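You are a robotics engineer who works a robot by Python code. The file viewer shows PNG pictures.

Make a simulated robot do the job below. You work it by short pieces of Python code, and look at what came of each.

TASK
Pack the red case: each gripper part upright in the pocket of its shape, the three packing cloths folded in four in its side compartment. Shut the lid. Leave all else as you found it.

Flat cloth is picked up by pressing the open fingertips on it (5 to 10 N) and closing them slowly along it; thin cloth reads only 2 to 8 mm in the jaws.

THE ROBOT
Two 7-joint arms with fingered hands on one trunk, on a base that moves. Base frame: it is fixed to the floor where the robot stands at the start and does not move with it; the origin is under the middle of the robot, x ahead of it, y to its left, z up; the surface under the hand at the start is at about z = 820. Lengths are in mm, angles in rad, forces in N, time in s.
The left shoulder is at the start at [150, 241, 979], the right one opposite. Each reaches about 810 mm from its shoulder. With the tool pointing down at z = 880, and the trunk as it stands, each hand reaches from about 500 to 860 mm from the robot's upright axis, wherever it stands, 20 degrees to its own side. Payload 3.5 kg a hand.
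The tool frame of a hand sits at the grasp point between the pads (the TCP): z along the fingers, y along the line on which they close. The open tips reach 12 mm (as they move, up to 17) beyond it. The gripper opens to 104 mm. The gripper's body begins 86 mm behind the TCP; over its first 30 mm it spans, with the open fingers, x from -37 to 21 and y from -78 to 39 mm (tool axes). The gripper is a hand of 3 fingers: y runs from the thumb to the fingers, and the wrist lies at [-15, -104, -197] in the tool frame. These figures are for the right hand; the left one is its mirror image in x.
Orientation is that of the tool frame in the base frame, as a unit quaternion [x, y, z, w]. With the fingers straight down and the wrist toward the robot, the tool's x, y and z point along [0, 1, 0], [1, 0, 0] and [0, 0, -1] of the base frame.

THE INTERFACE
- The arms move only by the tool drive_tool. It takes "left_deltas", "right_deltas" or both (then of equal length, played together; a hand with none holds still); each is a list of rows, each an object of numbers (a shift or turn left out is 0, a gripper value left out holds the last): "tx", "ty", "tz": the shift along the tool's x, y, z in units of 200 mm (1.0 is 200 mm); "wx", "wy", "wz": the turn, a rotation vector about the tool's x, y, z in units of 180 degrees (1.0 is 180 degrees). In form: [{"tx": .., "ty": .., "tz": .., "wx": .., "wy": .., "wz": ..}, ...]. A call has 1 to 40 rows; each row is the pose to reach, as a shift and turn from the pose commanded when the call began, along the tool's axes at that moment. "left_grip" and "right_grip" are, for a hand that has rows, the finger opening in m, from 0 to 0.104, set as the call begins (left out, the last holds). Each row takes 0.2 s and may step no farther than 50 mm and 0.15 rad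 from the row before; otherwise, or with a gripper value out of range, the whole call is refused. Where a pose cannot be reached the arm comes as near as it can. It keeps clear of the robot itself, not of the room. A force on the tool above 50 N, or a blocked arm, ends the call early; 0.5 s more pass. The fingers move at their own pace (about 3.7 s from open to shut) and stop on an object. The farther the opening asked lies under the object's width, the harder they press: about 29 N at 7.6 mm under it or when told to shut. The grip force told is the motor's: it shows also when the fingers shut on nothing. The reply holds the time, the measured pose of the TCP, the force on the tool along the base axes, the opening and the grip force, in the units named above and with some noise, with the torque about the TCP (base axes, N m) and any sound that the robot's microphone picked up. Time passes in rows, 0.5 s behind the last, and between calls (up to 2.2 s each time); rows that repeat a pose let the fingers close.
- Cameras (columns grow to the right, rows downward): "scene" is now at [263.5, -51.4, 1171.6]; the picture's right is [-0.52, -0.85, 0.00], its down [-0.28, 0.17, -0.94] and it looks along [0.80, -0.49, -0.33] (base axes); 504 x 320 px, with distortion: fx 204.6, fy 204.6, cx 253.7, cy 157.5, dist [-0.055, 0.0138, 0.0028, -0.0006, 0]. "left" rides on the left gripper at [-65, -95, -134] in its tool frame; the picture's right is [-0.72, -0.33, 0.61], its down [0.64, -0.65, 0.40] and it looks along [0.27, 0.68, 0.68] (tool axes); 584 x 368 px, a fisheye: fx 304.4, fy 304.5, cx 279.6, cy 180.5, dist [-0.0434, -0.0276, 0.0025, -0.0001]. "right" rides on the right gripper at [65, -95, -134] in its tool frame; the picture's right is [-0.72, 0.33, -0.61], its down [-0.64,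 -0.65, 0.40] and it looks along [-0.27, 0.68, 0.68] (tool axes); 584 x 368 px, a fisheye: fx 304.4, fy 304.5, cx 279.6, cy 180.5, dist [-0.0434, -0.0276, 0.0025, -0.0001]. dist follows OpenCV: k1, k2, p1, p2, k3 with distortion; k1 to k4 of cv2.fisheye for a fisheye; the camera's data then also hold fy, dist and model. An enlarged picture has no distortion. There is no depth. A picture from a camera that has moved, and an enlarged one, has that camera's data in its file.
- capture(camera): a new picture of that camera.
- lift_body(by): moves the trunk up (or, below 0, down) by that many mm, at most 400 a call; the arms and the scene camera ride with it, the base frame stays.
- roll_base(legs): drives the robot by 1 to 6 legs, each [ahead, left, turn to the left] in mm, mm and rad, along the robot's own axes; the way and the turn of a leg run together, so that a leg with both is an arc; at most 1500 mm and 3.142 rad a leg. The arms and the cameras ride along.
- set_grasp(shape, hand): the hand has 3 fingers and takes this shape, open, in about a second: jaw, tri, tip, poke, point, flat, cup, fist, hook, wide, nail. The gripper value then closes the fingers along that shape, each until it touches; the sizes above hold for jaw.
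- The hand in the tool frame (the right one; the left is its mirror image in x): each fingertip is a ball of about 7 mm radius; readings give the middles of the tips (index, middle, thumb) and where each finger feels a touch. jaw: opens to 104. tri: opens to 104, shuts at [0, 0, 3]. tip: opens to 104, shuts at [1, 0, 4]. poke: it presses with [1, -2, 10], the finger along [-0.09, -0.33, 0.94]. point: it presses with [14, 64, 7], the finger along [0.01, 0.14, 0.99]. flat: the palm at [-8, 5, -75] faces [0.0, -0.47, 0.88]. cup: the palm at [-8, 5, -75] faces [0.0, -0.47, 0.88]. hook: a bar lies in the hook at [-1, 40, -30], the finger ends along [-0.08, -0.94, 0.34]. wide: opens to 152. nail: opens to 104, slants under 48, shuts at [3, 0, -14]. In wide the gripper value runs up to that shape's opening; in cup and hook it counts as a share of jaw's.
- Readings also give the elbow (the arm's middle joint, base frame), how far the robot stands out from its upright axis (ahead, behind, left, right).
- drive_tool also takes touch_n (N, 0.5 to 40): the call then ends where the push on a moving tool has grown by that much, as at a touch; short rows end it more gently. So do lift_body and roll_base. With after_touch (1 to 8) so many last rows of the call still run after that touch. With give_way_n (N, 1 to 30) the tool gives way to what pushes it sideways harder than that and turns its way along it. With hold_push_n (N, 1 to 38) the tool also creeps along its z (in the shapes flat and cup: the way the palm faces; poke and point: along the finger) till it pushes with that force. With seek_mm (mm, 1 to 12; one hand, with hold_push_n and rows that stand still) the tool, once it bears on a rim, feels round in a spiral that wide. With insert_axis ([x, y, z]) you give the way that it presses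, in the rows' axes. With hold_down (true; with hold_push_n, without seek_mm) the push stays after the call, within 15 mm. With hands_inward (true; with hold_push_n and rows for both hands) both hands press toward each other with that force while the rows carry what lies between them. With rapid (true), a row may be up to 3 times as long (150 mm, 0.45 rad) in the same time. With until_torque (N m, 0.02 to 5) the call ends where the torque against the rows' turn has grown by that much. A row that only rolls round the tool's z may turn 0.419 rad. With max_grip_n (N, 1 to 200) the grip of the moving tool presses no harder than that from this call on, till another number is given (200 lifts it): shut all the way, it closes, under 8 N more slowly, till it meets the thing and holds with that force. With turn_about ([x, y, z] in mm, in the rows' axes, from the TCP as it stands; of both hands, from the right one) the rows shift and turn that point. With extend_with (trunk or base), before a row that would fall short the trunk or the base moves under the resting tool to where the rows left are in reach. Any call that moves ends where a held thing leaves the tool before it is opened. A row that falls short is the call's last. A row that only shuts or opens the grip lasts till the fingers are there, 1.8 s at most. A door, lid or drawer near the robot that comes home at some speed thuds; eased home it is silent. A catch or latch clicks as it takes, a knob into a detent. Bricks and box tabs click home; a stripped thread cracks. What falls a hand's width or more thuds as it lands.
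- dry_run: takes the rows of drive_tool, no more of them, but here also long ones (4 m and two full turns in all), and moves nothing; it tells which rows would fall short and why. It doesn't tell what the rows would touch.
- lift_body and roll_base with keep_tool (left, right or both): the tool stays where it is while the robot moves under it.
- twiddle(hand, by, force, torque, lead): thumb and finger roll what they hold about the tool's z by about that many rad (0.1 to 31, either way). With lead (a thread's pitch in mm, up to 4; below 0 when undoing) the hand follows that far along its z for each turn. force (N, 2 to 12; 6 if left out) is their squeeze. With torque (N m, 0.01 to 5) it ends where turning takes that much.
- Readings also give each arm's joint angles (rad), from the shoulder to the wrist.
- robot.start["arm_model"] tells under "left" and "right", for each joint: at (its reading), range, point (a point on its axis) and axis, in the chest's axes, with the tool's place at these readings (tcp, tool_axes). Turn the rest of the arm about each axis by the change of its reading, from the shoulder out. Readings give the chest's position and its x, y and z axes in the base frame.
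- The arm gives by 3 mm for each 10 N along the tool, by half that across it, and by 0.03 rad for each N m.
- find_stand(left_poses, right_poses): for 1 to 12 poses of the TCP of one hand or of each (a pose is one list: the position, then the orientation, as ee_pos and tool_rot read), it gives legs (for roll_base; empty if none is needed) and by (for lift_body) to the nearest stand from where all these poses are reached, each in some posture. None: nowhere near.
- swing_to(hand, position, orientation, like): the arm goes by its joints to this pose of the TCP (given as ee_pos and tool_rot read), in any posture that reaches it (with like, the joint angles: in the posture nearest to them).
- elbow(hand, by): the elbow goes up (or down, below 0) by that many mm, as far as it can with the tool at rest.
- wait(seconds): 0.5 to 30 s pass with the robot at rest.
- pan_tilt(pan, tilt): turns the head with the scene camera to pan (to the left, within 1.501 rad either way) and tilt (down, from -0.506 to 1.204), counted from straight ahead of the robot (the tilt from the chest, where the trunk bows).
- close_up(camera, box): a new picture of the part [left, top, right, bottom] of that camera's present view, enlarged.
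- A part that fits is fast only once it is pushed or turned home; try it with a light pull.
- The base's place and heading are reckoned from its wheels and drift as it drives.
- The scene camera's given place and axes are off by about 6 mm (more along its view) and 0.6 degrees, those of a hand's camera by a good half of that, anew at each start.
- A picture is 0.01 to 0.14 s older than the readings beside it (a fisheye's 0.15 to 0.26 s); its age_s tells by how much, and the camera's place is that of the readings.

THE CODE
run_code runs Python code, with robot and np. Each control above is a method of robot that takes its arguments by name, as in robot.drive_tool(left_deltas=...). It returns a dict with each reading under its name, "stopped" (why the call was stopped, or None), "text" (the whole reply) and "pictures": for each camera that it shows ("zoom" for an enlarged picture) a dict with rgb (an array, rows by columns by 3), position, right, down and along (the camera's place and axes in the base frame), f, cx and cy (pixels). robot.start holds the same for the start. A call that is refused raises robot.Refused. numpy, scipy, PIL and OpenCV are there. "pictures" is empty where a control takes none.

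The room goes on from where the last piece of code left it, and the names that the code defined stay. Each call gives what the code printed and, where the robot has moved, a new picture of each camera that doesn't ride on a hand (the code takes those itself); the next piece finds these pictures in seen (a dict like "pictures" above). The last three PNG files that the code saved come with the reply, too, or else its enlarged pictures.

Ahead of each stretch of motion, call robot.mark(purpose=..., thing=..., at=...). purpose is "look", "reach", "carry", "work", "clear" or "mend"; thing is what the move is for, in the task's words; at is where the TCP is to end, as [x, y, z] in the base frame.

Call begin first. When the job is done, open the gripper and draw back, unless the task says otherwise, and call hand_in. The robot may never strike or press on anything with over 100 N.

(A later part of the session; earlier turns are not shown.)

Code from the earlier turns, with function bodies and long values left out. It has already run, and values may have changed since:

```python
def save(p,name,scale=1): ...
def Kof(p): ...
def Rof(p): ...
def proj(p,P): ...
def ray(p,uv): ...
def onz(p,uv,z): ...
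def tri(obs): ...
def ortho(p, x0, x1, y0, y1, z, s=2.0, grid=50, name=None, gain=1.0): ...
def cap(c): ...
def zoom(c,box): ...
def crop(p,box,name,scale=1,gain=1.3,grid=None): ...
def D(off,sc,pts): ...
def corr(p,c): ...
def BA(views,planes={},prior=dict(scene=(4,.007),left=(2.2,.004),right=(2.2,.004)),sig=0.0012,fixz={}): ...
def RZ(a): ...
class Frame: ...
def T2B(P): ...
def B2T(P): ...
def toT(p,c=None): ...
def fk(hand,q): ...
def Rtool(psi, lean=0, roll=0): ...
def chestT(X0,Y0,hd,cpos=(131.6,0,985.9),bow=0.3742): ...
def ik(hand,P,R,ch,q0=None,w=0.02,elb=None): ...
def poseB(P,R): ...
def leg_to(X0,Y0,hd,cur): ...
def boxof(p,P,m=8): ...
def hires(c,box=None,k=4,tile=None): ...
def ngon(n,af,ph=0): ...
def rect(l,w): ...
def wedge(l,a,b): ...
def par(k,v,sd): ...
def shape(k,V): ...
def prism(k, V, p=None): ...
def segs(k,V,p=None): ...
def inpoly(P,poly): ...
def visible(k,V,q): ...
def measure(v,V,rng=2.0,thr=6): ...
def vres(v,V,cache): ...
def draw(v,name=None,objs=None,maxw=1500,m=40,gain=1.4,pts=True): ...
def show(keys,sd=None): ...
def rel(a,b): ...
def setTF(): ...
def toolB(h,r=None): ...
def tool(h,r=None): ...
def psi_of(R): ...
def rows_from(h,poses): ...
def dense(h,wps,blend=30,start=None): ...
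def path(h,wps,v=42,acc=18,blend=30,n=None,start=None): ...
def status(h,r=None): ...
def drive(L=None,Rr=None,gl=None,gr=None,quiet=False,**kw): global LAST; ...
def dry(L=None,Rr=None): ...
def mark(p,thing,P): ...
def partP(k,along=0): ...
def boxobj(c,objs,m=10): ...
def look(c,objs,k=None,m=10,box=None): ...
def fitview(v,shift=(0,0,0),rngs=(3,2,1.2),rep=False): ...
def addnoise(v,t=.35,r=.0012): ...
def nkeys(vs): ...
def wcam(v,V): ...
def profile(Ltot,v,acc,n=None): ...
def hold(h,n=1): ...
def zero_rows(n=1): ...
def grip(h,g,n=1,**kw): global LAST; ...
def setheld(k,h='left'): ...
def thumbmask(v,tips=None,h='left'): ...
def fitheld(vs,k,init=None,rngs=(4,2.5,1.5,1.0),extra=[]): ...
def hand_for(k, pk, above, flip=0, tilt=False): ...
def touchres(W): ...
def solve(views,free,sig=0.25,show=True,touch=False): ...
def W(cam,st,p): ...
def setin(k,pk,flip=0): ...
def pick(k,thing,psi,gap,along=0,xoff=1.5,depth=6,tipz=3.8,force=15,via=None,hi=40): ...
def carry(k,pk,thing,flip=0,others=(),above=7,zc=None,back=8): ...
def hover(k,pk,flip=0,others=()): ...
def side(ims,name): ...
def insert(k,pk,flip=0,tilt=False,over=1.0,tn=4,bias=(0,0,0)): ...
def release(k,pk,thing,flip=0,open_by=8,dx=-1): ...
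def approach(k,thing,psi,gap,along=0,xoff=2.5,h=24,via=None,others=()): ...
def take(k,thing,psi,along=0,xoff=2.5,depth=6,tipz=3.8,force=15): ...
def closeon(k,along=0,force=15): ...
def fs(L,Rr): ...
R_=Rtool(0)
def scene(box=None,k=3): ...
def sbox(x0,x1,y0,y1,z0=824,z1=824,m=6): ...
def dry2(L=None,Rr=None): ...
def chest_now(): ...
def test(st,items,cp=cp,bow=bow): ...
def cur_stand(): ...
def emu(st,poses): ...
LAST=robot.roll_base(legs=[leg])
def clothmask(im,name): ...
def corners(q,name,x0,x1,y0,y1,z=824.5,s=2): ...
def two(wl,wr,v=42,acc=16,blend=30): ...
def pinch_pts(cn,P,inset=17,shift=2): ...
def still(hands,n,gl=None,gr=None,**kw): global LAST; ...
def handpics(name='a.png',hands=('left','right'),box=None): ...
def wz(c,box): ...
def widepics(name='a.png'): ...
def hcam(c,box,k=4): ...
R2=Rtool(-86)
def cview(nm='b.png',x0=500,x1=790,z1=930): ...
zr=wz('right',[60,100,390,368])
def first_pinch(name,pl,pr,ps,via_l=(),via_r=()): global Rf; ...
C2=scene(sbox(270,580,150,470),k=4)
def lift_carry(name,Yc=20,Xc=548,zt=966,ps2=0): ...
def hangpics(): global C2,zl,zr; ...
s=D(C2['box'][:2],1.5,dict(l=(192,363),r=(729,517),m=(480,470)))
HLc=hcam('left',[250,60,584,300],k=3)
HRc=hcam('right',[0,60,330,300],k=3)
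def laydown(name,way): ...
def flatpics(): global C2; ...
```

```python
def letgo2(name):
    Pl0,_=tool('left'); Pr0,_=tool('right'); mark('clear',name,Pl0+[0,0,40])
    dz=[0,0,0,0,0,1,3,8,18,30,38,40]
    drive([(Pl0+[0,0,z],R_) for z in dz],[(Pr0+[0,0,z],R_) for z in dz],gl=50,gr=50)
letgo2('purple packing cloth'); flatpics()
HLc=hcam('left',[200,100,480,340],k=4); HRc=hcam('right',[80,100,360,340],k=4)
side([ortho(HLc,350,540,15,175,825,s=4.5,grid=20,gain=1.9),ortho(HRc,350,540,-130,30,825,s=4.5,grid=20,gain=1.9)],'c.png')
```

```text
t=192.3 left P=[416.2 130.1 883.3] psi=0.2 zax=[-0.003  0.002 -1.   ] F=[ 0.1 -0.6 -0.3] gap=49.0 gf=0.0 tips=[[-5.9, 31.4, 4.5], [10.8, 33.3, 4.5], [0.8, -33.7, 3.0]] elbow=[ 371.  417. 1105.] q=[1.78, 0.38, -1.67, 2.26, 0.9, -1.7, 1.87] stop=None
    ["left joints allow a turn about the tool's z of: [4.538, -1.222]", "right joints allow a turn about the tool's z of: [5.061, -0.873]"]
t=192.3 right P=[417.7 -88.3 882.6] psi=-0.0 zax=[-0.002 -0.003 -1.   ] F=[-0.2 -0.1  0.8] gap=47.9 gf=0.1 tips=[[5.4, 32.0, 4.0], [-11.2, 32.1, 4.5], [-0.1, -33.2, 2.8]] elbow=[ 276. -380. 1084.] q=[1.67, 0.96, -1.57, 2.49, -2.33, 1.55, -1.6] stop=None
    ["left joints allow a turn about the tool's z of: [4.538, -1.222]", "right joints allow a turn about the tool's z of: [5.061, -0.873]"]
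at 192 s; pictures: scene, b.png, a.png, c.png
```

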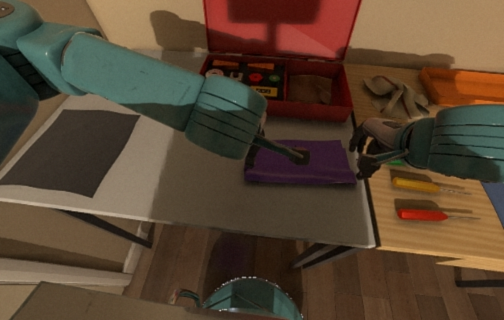

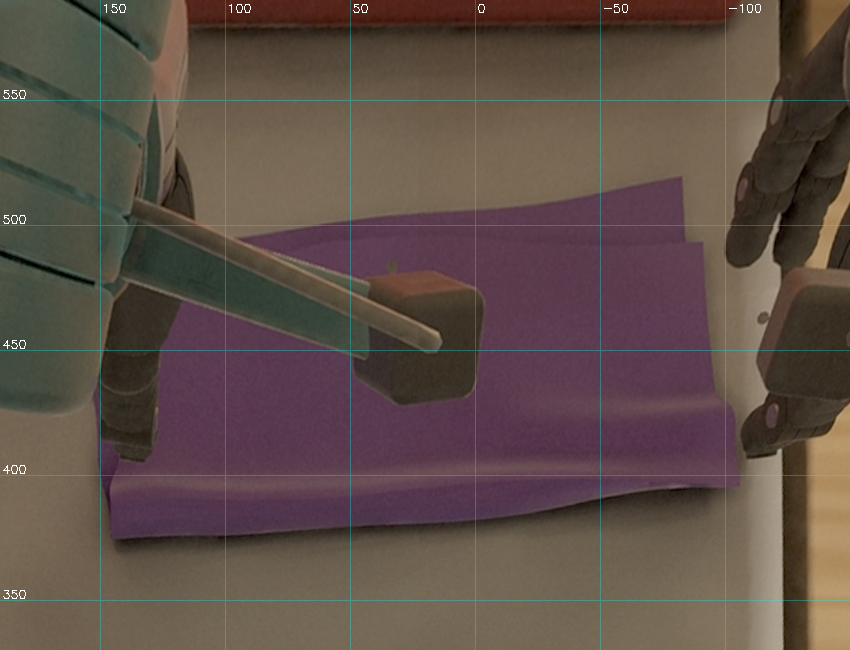

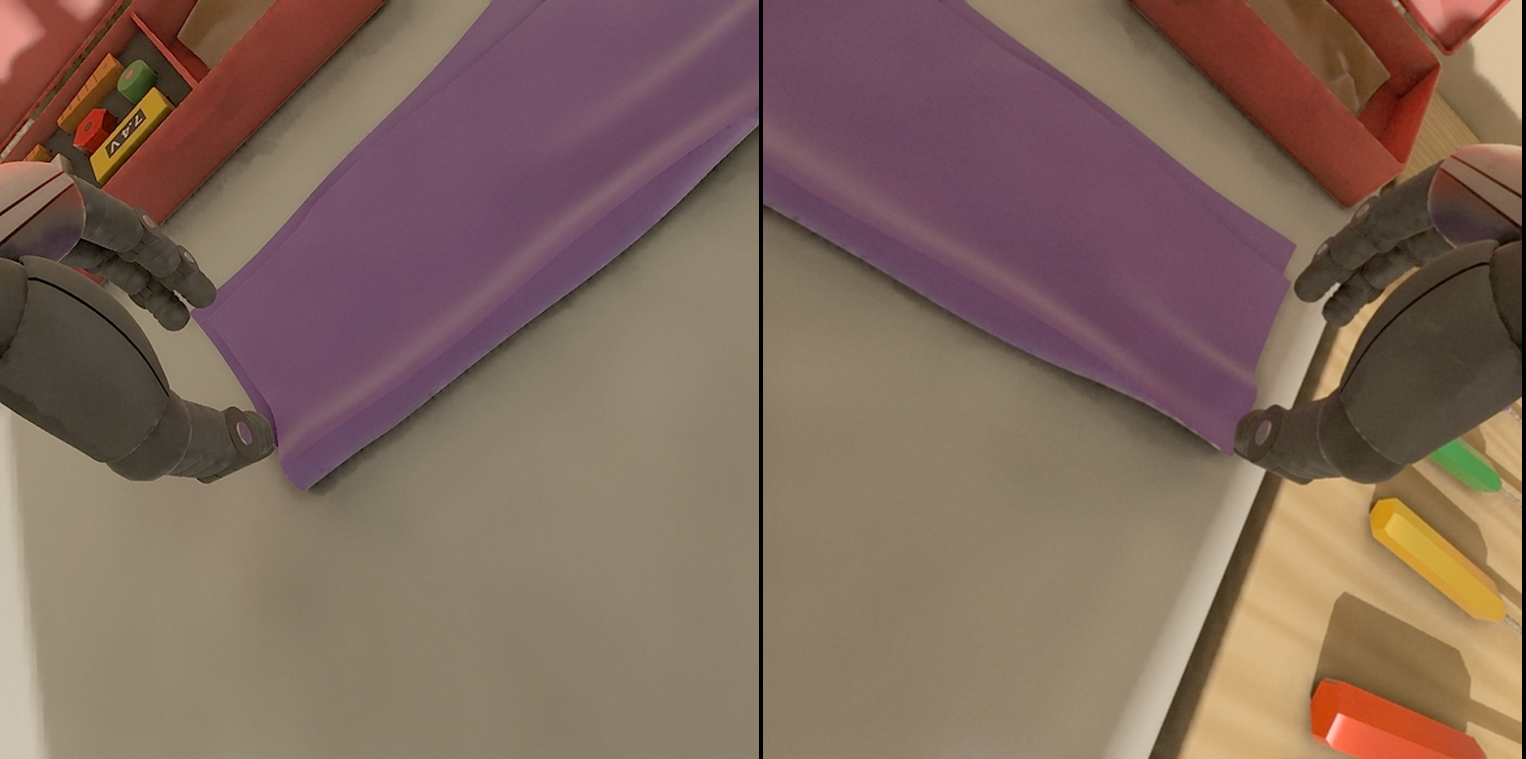

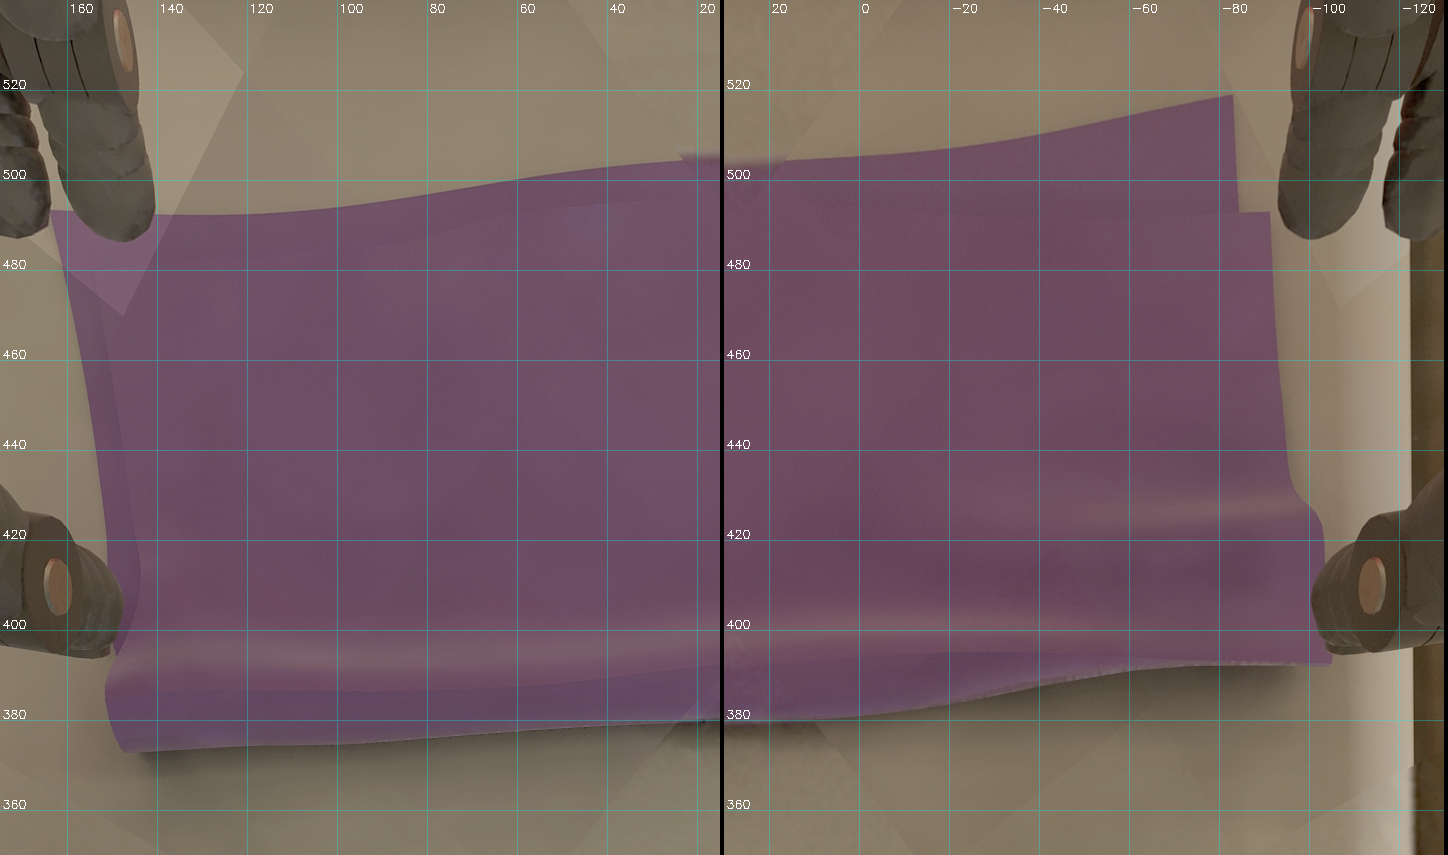

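```python
ch=chest_now()
for ps in(0,25,40):
    q,e,pts=ik('left',np.array([417,500,836.]),Rtool(ps),ch,q0=LAST['left_joint angles']); print(ps,round(e,1),q.round(2),pts[3].round(0),round(np.linalg.norm(pts[5]-pts[1])))
def second_pinch(name,P2,ps,wl,gl=None):
    global R2
    R2=Rtool(ps); P2=np.array(P2,float)
    wr=[((432,-70,895),Rtool(-25)),(P2+[0,-10,42],Rtool(ps+6)),(P2+[0,0,22],R2),(P2,R2)]
    L,Rr=two(wl,wr,v=36,acc=14,blend=25); t=dry2(L,Rr); print(len(L),t)
    if 'every row' not in t: return False
    mark('reach',name,P2-[0,0,4]); drive(L,Rr,gl=gl)
    if LAST['stopped']: return False
    mark('work',name,P2-[0,0,4]); still(['right'],4,hold_push_n=8,max_grip_n=25)
    if LAST['right_wrist_force'][2]<4.5: return False
    still(['right'],8,gr=0,hold_push_n=8); return True
Rd=Rtool(35)
ok=second_pinch('purple packing cloth',(439,32,837),-85.5,[((425,230,915),Rtool(5)),((430,490,900),Rd)],gl=80)
z=zoom('right',[60,60,390,368]); crop(z,[0,0,600,600],'a.png',1.5,gain=1.7)
C2=scene(sbox(330,600,-140,200,824,860),k=4); ortho(C2,330,580,-140,180,826,s=3,grid=50,name='b.png',gain=1.6)
```

```text
0 0.0 [ 1.66  1.7  -1.74  2.24  0.94 -0.82  0.79] [  69.  634. 1104.] 305
25 0.0 [ 1.68  1.6  -1.77  2.33  0.71 -1.16  1.4 ] [  99.  633. 1100.] 283
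40 0.0 [ 1.69  1.51 -1.78  2.33  0.7  -1.39  1.68] [ 128.  630. 1098.] 281
17 every row is in reach
t=196.2 left P=[431.7 489.2 899.3] psi=34.5 zax=[ 0.006 -0.002 -1.   ] F=[ 0.  -0.5  0. ] gap=82.3 gf=0.0 tips=[[-6.3, 47.9, 3.8], [11.1, 47.9, 3.9], [0.5, -48.3, 3.3]] elbow=[ 128.  630. 1107.] q=[1.84, 1.51, -1.67, 2.35, 0.89, -1.46, 1.49] stop=None
    ["left joints allow a turn about the tool's z of: [4.189, -1.571]", "right joints allow a turn about the tool's z of: [3.491, -2.618]"]
t=196.2 right P=[438.5  32.4 836.3] psi=-85.2 zax=[ 0.001 -0.004 -1.   ] F=[-0.1 -0.2  0.6] gap=47.9 gf=0.0 tips=[[5.4, 32.0, 4.0], [-11.2, 32.1, 4.5], [-0.1, -33.2, 2.8]] elbow=[ 379. -118. 1145.] q=[1.95, -0.02, -2.0, 1.6, -1.47, 1.78, -0.1] stop=None
    ["left joints allow a turn about the tool's z of: [4.189, -1.571]", "right joints allow a turn about the tool's z of: [3.491, -2.618]"]
t=197.4 right P=[438.8  32.2 833. ] psi=-85.2 zax=[ 0.003 -0.003 -1.   ] F=[ 0.2 -0.7  8.4] gap=50.0 gf=0.0 tips=[[5.4, 32.0, 4.0], [-11.2, 32.1, 4.5], [-0.1, -33.2, 2.8]] elbow=[ 379. -118. 1143.] q=[1.94, -0.02, -2.0, 1.59, -1.48, 1.78, -0.1] stop=None
    ['left_mean force: [-0.2, -0.45, 0.08]', 'right_mean force: [-0.19, -0.46, 5.13]', "right joints allow a turn about the tool's z of: [3.491, -2.618]"]
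t=201.5 right P=[438.6  33.1 833.4] psi=-85.2 zax=[ 0.    -0.002 -1.   ] F=[-1.4 -0.4  7.2] gap=0.0 gf=25.3 tips=[[6.2, 2.9, 3.7], [-8.2, 3.2, 4.8], [0.3, -12.1, 3.2]] elbow=[ 379. -118. 1143.] q=[1.94, -0.02, -2.0, 1.59, -1.48, 1.78, -0.1] stop=None
    ['left_mean force: [-0.11, -0.49, -0.08]', 'right_mean force: [-1.24, 0.3, 7.28]', "right joints allow a turn about the tool's z of: [3.491, -2.618]"]
at 202 s; pictures: scene, a.png, b.png
```

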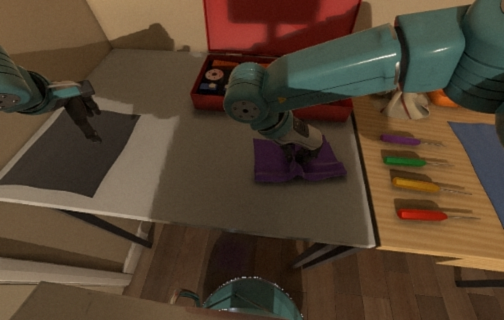

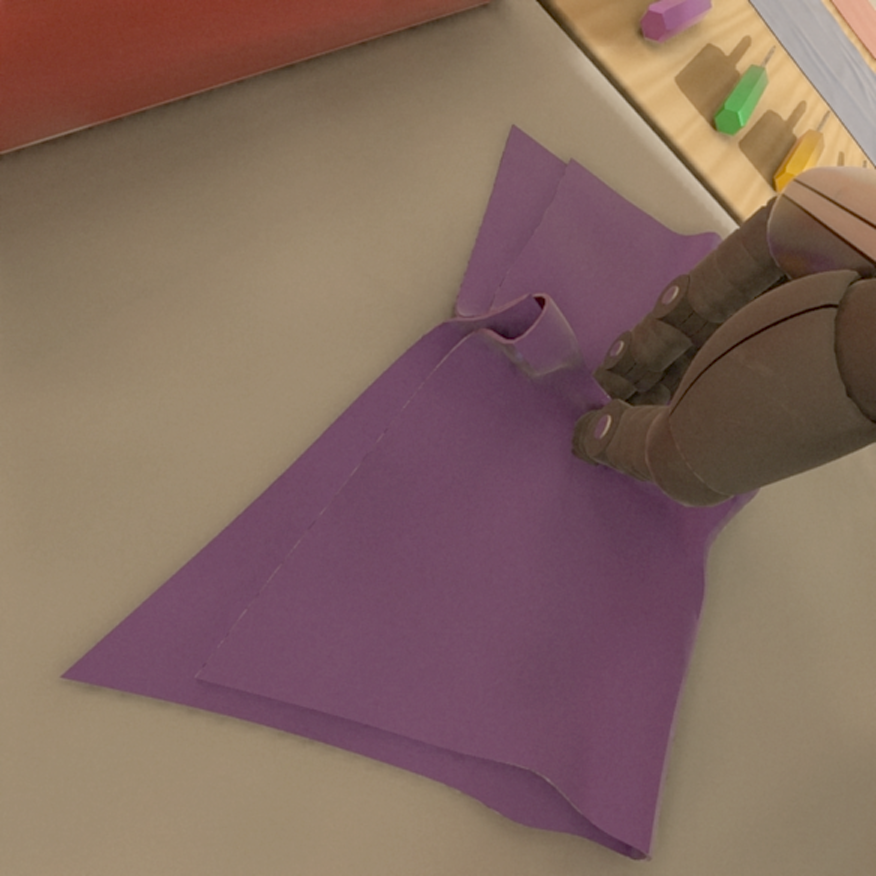

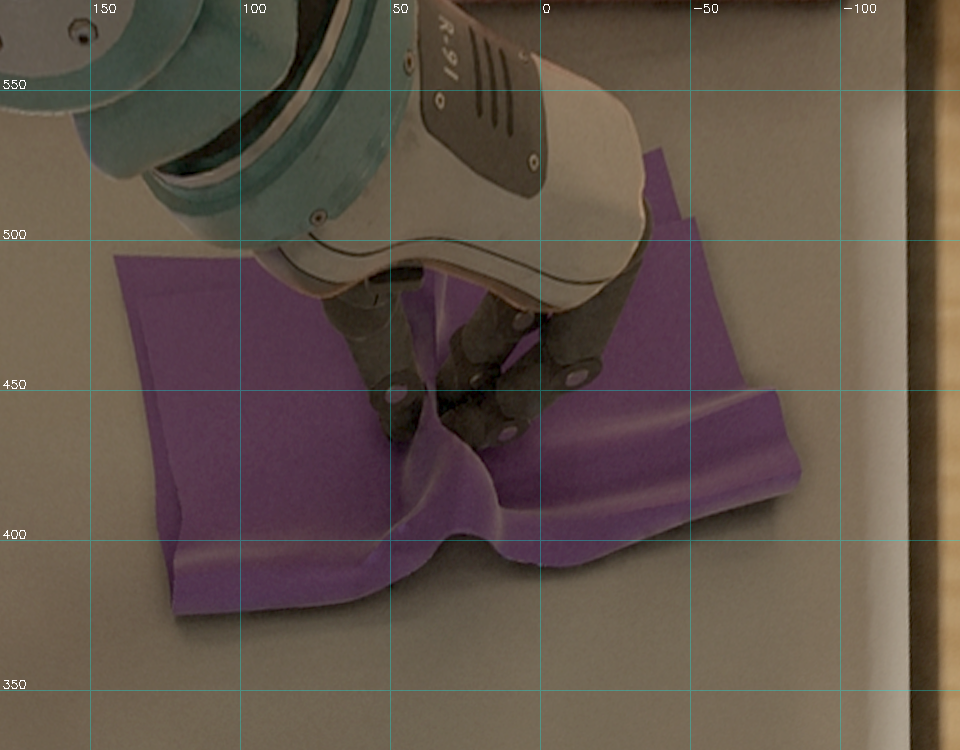

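```python
def to_rim(name):
    P0,R0=tool('right')
    Rr=path('right',[(P0+[0,0,100],R2),(P0+[10,-8,134],Rtool(-75)),((495,-14,968),R_)],v=30,acc=10,blend=30)
    t=dry2(None,Rr); print(len(Rr),t)
    if 'every row' not in t: return
    mark('carry',name,(722,-16,860)); drive(None,Rr)
    C2=scene(sbox(420,600,-140,120,824,1000),k=5); crop(C2,C2['box'],'b.png',1.2,gain=1.7)
    zr=wz('right',[60,60,390,368]); crop(zr,[0,0,600,600],'a.png',1.3,gain=1.7)
to_rim('purple packing cloth')
```

```text
22 every row is in reach
t=206.2 right P=[495.3 -14.6 964. ] psi=-0.2 zax=[-0.003  0.002 -1.   ] F=[-0.6 -0.2  0.6] gap=0.0 gf=25.6 tips=[[6.2, 2.9, 3.7], [-8.2, 3.2, 4.8], [1.2, -10.6, 3.0]] elbow=[ 319. -292. 1228.] q=[2.29, 0.58, -1.95, 2.1, -1.92, 1.25, -1.53] stop=None
    ["right joints allow a turn about the tool's z of: [5.236, -0.873]"]
at 207 s; pictures: scene, b.png, a.png
```

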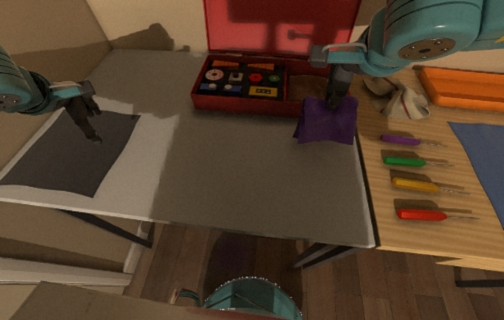

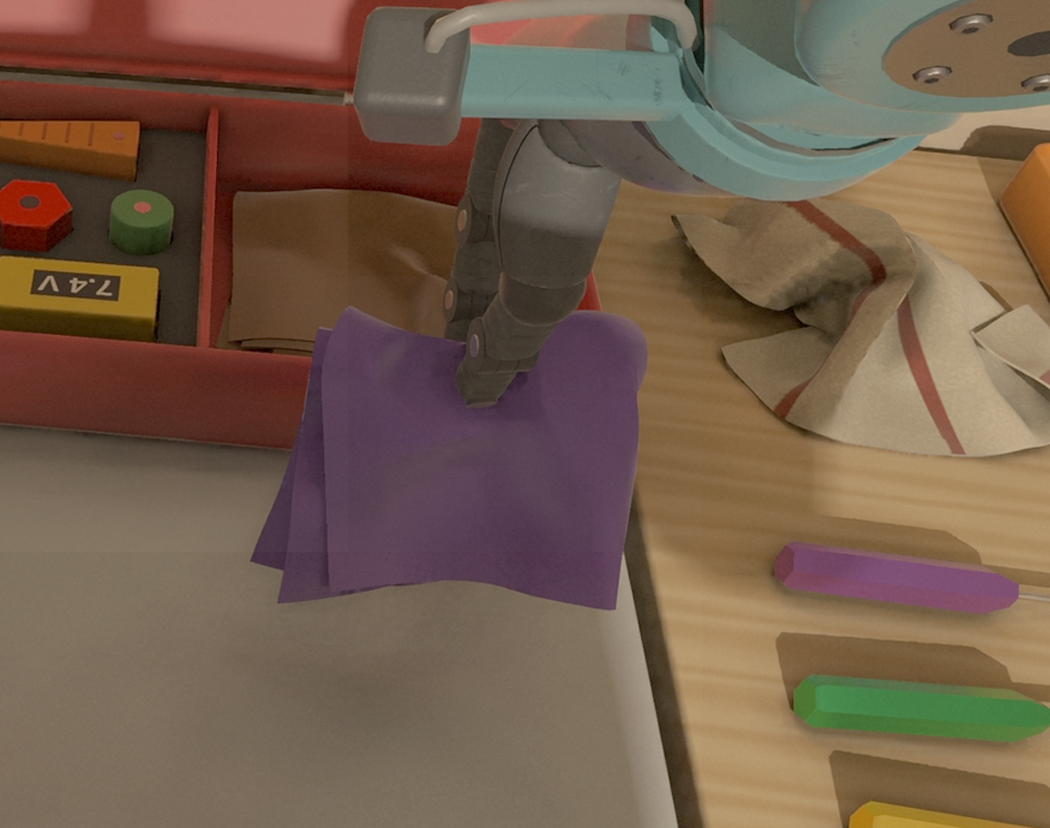

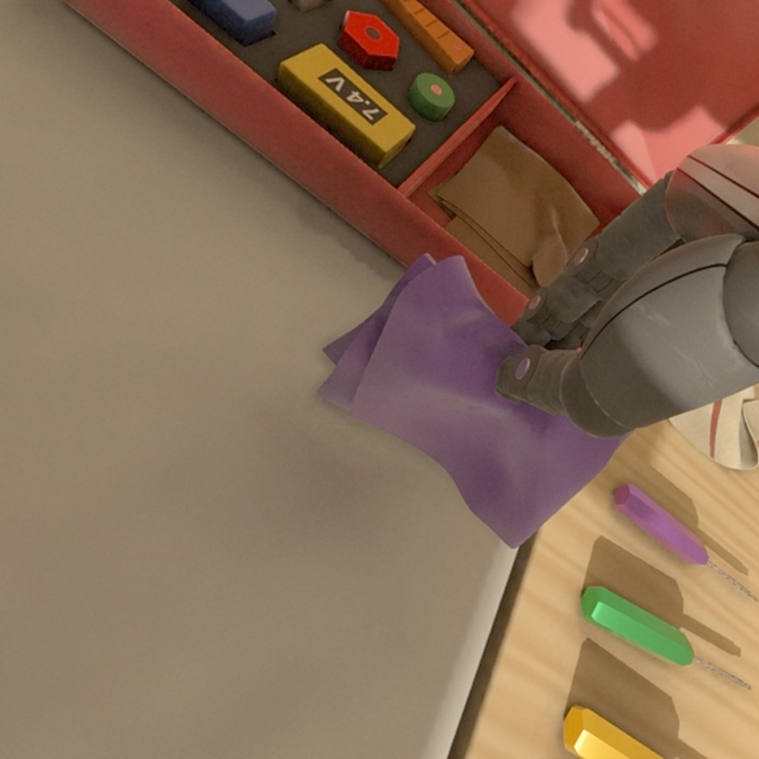

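```python
def lay_in(name,Y=-18,zend=861,xend=724):
    Rr=path('right',[((550,Y,936),R_),((590,Y,911),R_),((655,Y,897),R_),((705,Y,892),R_),((xend,Y,zend+19),R_),((xend,Y,zend),R_)],v=16,acc=7,blend=15)
    t=dry2(None,Rr); print(len(Rr),t)
    if 'every row' in t: drive(None,Rr)
    cview(); zr=wz('right',[60,100,390,368]); crop(zr,[0,0,600,600],'a.png',1.5,gain=1.8)
lay_in('purple packing cloth')
```

```text
20 every row is in reach
t=210.8 right P=[724.6 -18.1 861.7] psi=-0.2 zax=[-0.001  0.003 -1.   ] F=[-0.7 -0.4  1. ] gap=0.0 gf=25.1 tips=[[6.2, 2.9, 3.7], [-8.2, 3.2, 4.8], [1.2, -10.6, 3.0]] elbow=[ 382. -171. 1111.] q=[1.83, 0.16, -1.92, 0.82, -1.79, 0.87, -2.29] stop=None
    ["right joints allow a turn about the tool's z of: [0.524, -0.349]"]
at 211 s; pictures: scene, b.png, a.png
```

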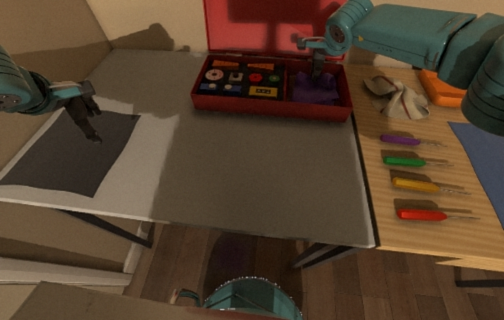

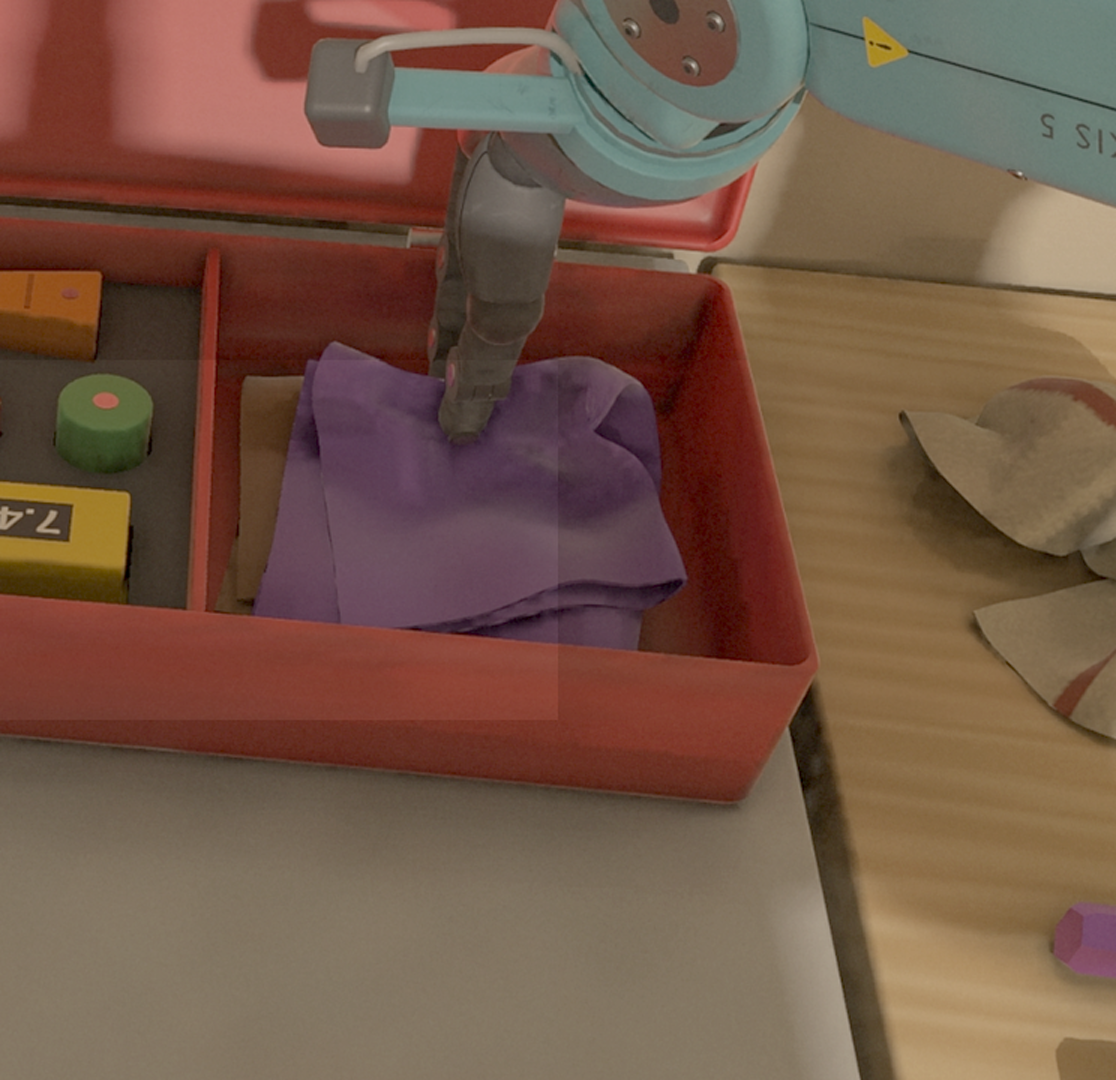

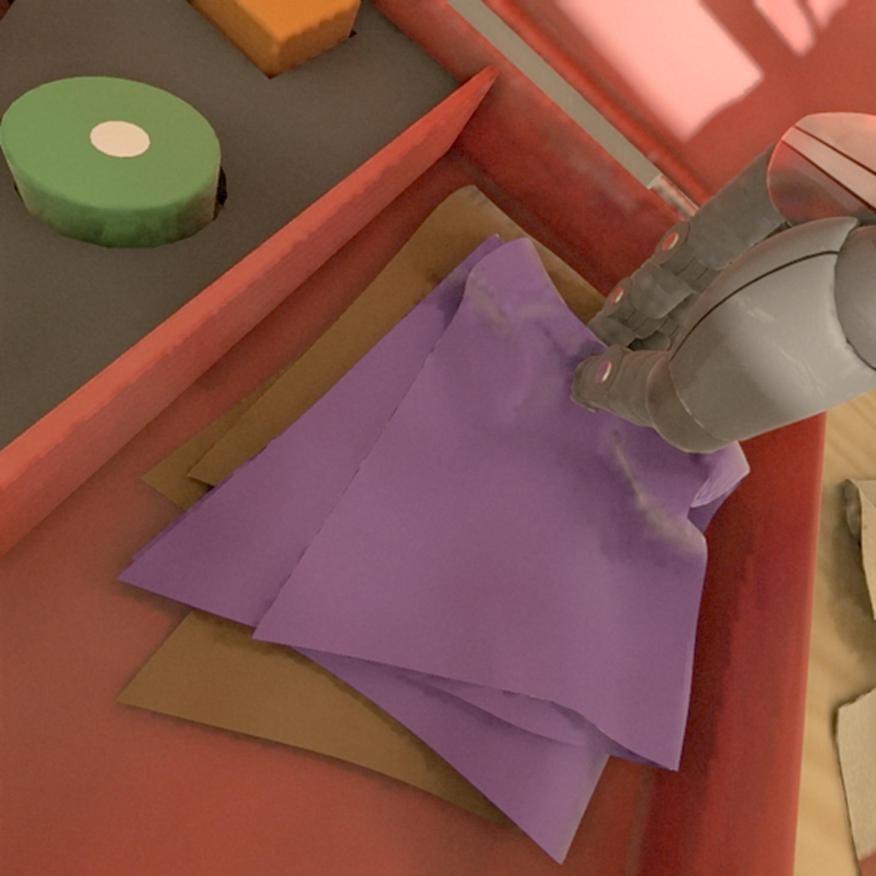

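```python
P0,R0=tool('right')
way=[(0,0,-3),(-1,0,-4),(-2,0,-4),(-3,0,-3),(-3,0,3),(-4,0,16),(-8,0,36),(-18,0,56),(-28,0,66),(-30,0,68)]
Rr=[(P0+np.array(w,float),R_) for w in way]
Pd=np.array([418,504,837.]); L=path('left',[(Pd+[0,0,25],Rd),(Pd,Rd)],v=14,acc=6,blend=15,n=len(Rr))
print(dry2(L,Rr))
mark('clear','purple packing cloth',Rr[-1][0]); drive(L,Rr,gr=32)
C2=cview()
HRc=hcam('right',[100,120,380,368],k=4); ortho(HRc,570,790,-115,85,838,s=4,grid=20,name='a.png',gain=1.8)
z=zoom('left',[170,60,500,368]); crop(z,[0,0,600,600],'c.png',1.2,gain=1.7)
```

```text
every row is in reach
t=213.3 left P=[417.8 504.  837.4] psi=35.0 zax=[-0.001 -0.004 -1.   ] F=[ 0.  -0.5 -0.2] gap=82.3 gf=0.2 tips=[[-6.3, 47.9, 3.8], [11.1, 47.9, 3.9], [0.5, -48.3, 3.3]] elbow=[ 115.  632. 1098.] q=[1.66, 1.55, -1.74, 2.33, 0.71, -1.31, 1.57] stop=None
    ["left joints allow a turn about the tool's z of: [4.189, -1.571]", "right joints allow a turn about the tool's z of: [0.873, -0.524]"]
t=213.3 right P=[694.2 -18.1 929.2] psi=0.2 zax=[ 0.002 -0.004 -1.   ] F=[-0.1 -1.   0.4] gap=33.7 gf=0.1 tips=[[5.7, 22.1, 4.1], [-11.3, 23.9, 2.7], [0.2, -24.9, 4.2]] elbow=[ 373. -205. 1164.] q=[2.02, 0.27, -1.94, 1.12, -1.77, 0.97, -2.16] stop=None
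    ["left joints allow a turn about the tool's z of: [4.189, -1.571]", "right joints allow a turn about the tool's z of: [0.873, -0.524]"]
at 213 s; pictures: scene, b.png, a.png, c.png
```

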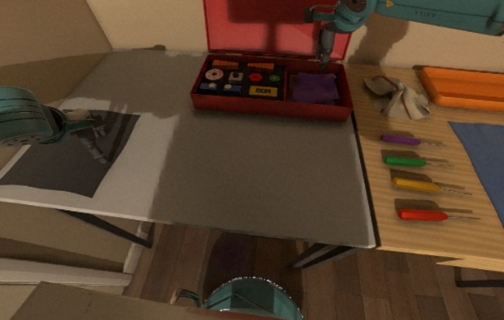

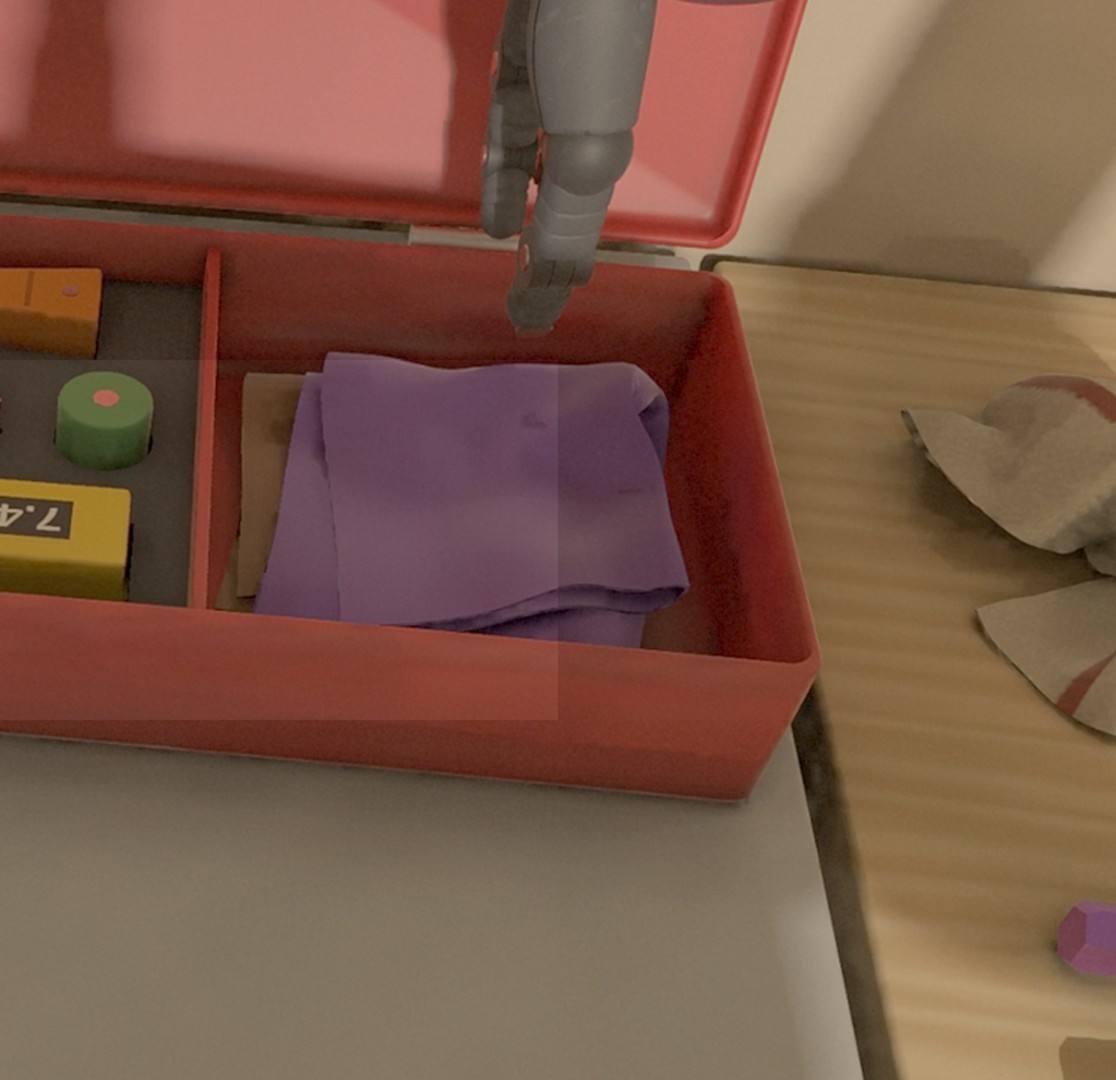

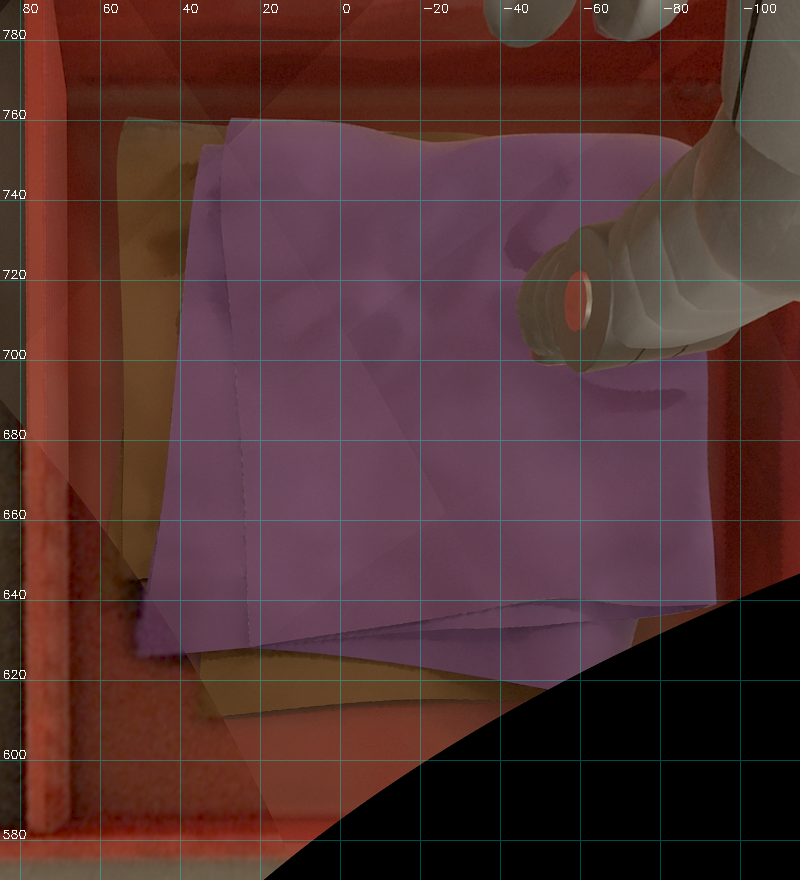

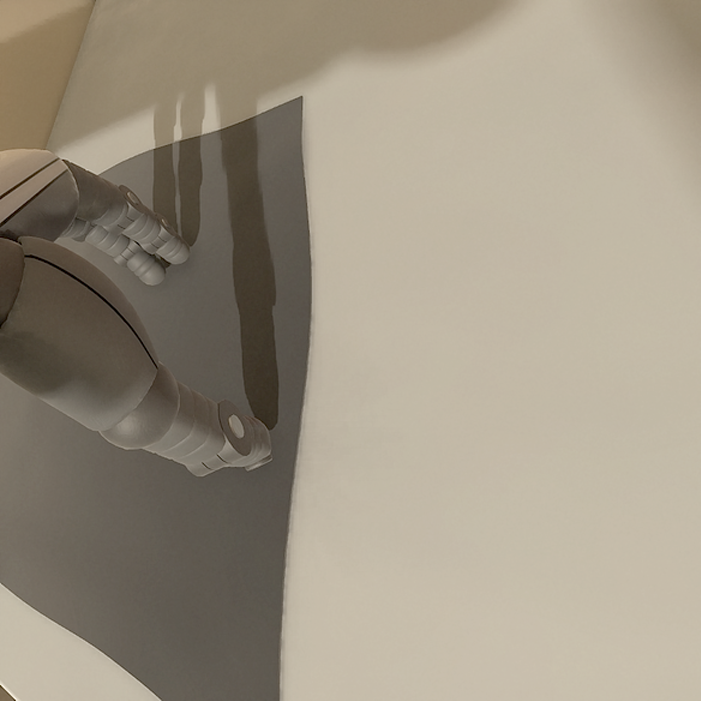

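```python
P0,R0=tool('left'); Pe=P0+[0,-295,0]
L=[(P0,R0)]*3+path('left',[(Pe,R0)],v=18,acc=6)
print(len(L),dry2(L))
mark('carry','grey packing cloth',Pe); drive(L,hold_push_n=6)
C1=scene(sbox(270,580,130,500),k=4); ortho(C1,250,600,100,520,824.5,s=2.5,grid=50,name='b.png',gain=1.6)
z=zoom('left',[170,60,500,368]); crop(z,[0,0,600,600],'c.png',1.2,gain=1.7)
```

```text
23 every row is in reach
t=218.3 left P=[419.  209.4 832.1] psi=35.0 zax=[-0.002 -0.001 -1.   ] F=[0.7 1.5 5.6] gap=68.0 gf=0.9 tips=[[-5.7, 40.8, 4.2], [10.9, 39.9, 3.1], [1.5, -41.0, 3.5]] elbow=[ 353.  441. 1034.] q=[1.53, 0.47, -1.62, 2.23, 0.81, -2.03, 2.26] stop=None
    ["left joints allow a turn about the tool's z of: [5.061, -0.698]"]
at 218 s; pictures: scene, b.png, c.png
```

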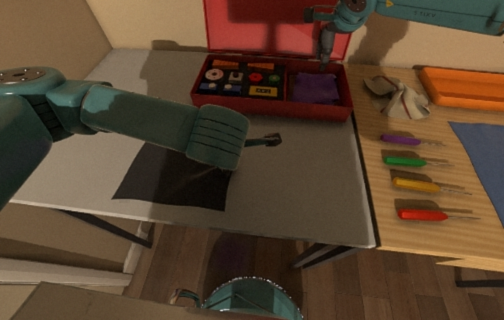

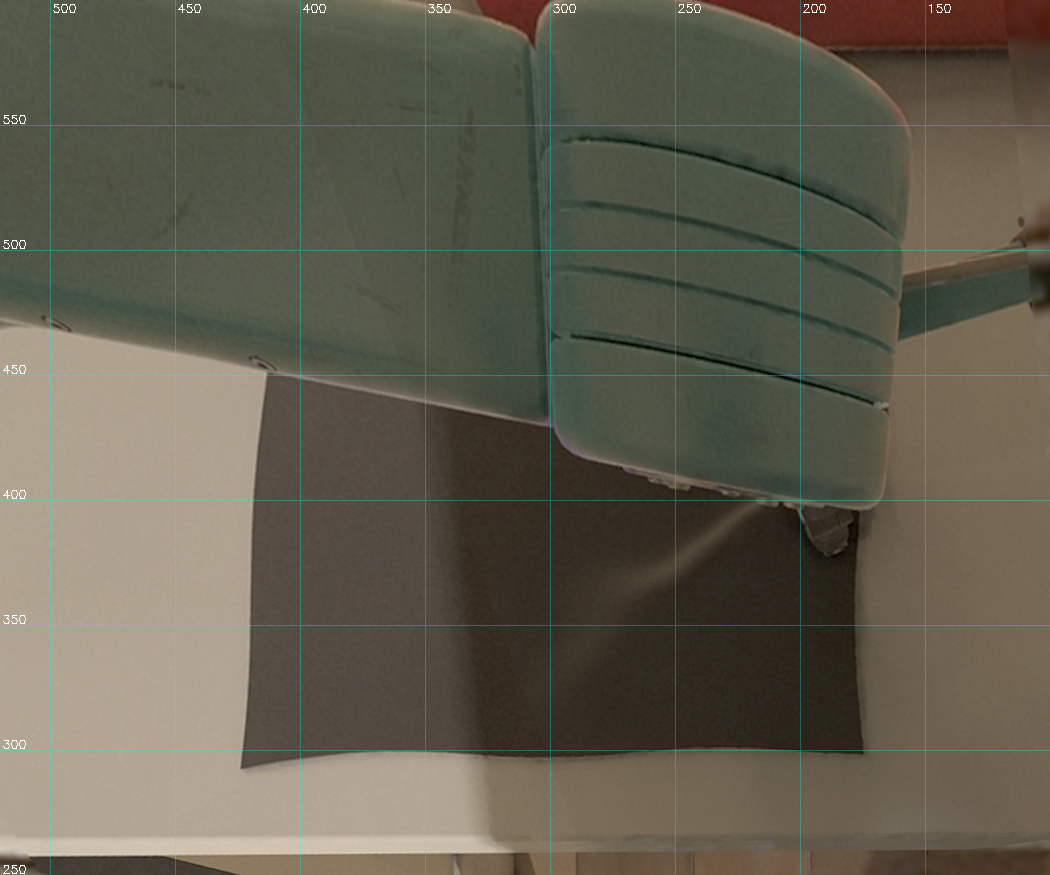

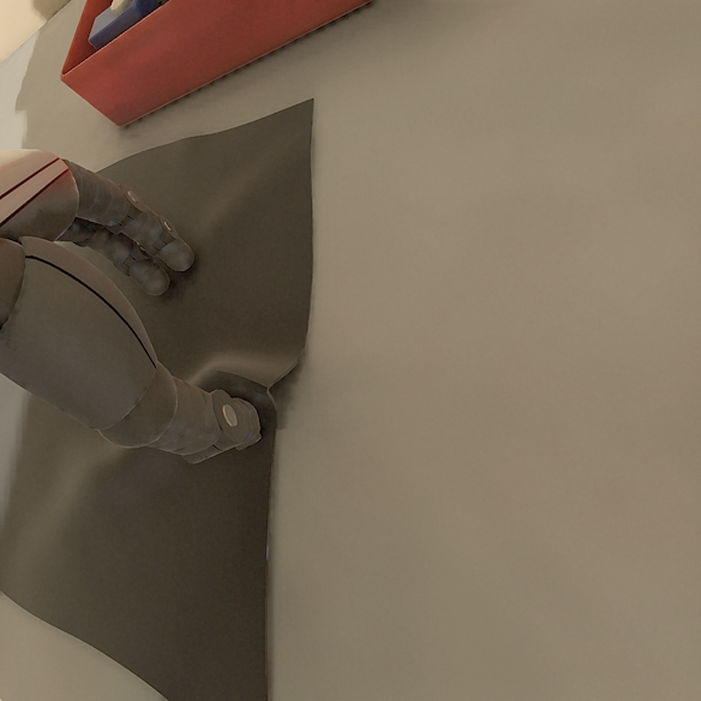

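```python
P0,R0=tool('left')
mark('reach','grey packing cloth',(422,402,834))
drive([(P0+[0,0,z],R0) for z in(0,0,.5,3,10)],gl=84)
P0,R0=tool('left')
L,Rr=two([(P0+[0,5,25],R0),((424,300,895),Rtool(15)),((425,402,872),R_)],[((560,70,928),R_),((440,188,900),R_),((428,192,872),R_)],v=38,acc=13,blend=25)
t=dry2(L,Rr); print(len(L),t)
if 'every row' in t: drive(L,Rr,gl=50,gr=50)
HLc=hcam('left',[100,40,500,368],k=3); HRc=hcam('right',[60,40,460,368],k=3)
side([ortho(HLc,280,570,290,450,824.5,s=3.2,grid=20,gain=1.9),ortho(HRc,280,570,150,310,824.5,s=3.2,grid=20,gain=1.9)],'c.png')
C1=scene(sbox(270,580,130,500),k=4); ortho(C1,270,570,140,470,824.5,s=3,grid=20,name='b.png',gain=1.6)
```

```text
t=220.8 left P=[419.  209.2 839.4] psi=35.0 zax=[-0.002 -0.001 -1.   ] F=[ 0.6 -0.3 -1. ] gap=83.0 gf=0.1 tips=[[-5.6, 48.9, 4.7], [11.8, 49.2, 3.4], [0.2, -50.1, 3.4]] elbow=[ 359.  439. 1058.] q=[1.62, 0.46, -1.68, 2.24, 0.88, -1.98, 2.32] stop=None
    ["left joints allow a turn about the tool's z of: [1.745, -0.698]"]
13 every row is in reach
t=223.9 left P=[424.7 402.3 872.3] psi=0.2 zax=[-0.002  0.001 -1.   ] F=[ 0.1 -0.7 -0.4] gap=50.3 gf=0.0 tips=[[-5.5, 32.3, 4.2], [10.7, 32.8, 3.6], [-0.3, -32.7, 3.5]] elbow=[ 141.  628. 1104.] q=[1.84, 1.47, -1.78, 2.43, 0.87, -1.14, 1.13] stop=None
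    ["left joints allow a turn about the tool's z of: [4.014, -1.745]", "right joints allow a turn about the tool's z of: [0.873, -1.396]"]
t=223.9 right P=[427.9 191.4 872.6] psi=0.2 zax=[ 0.002 -0.004 -1.   ] F=[-0.8 -0.7  1.6] gap=49.0 gf=0.1 tips=[[6.3, 32.2, 4.2], [-10.3, 33.4, 3.3], [0.0, -33.2, 2.6]] elbow=[ 377.  -93. 1125.] q=[1.87, -0.1, -1.76, 1.79, -2.15, 1.59, -1.21] stop=None
    ["left joints allow a turn about the tool's z of: [4.014, -1.745]", "right joints allow a turn about the tool's z of: [0.873, -1.396]"]
at 224 s; pictures: scene, c.png, b.png
```

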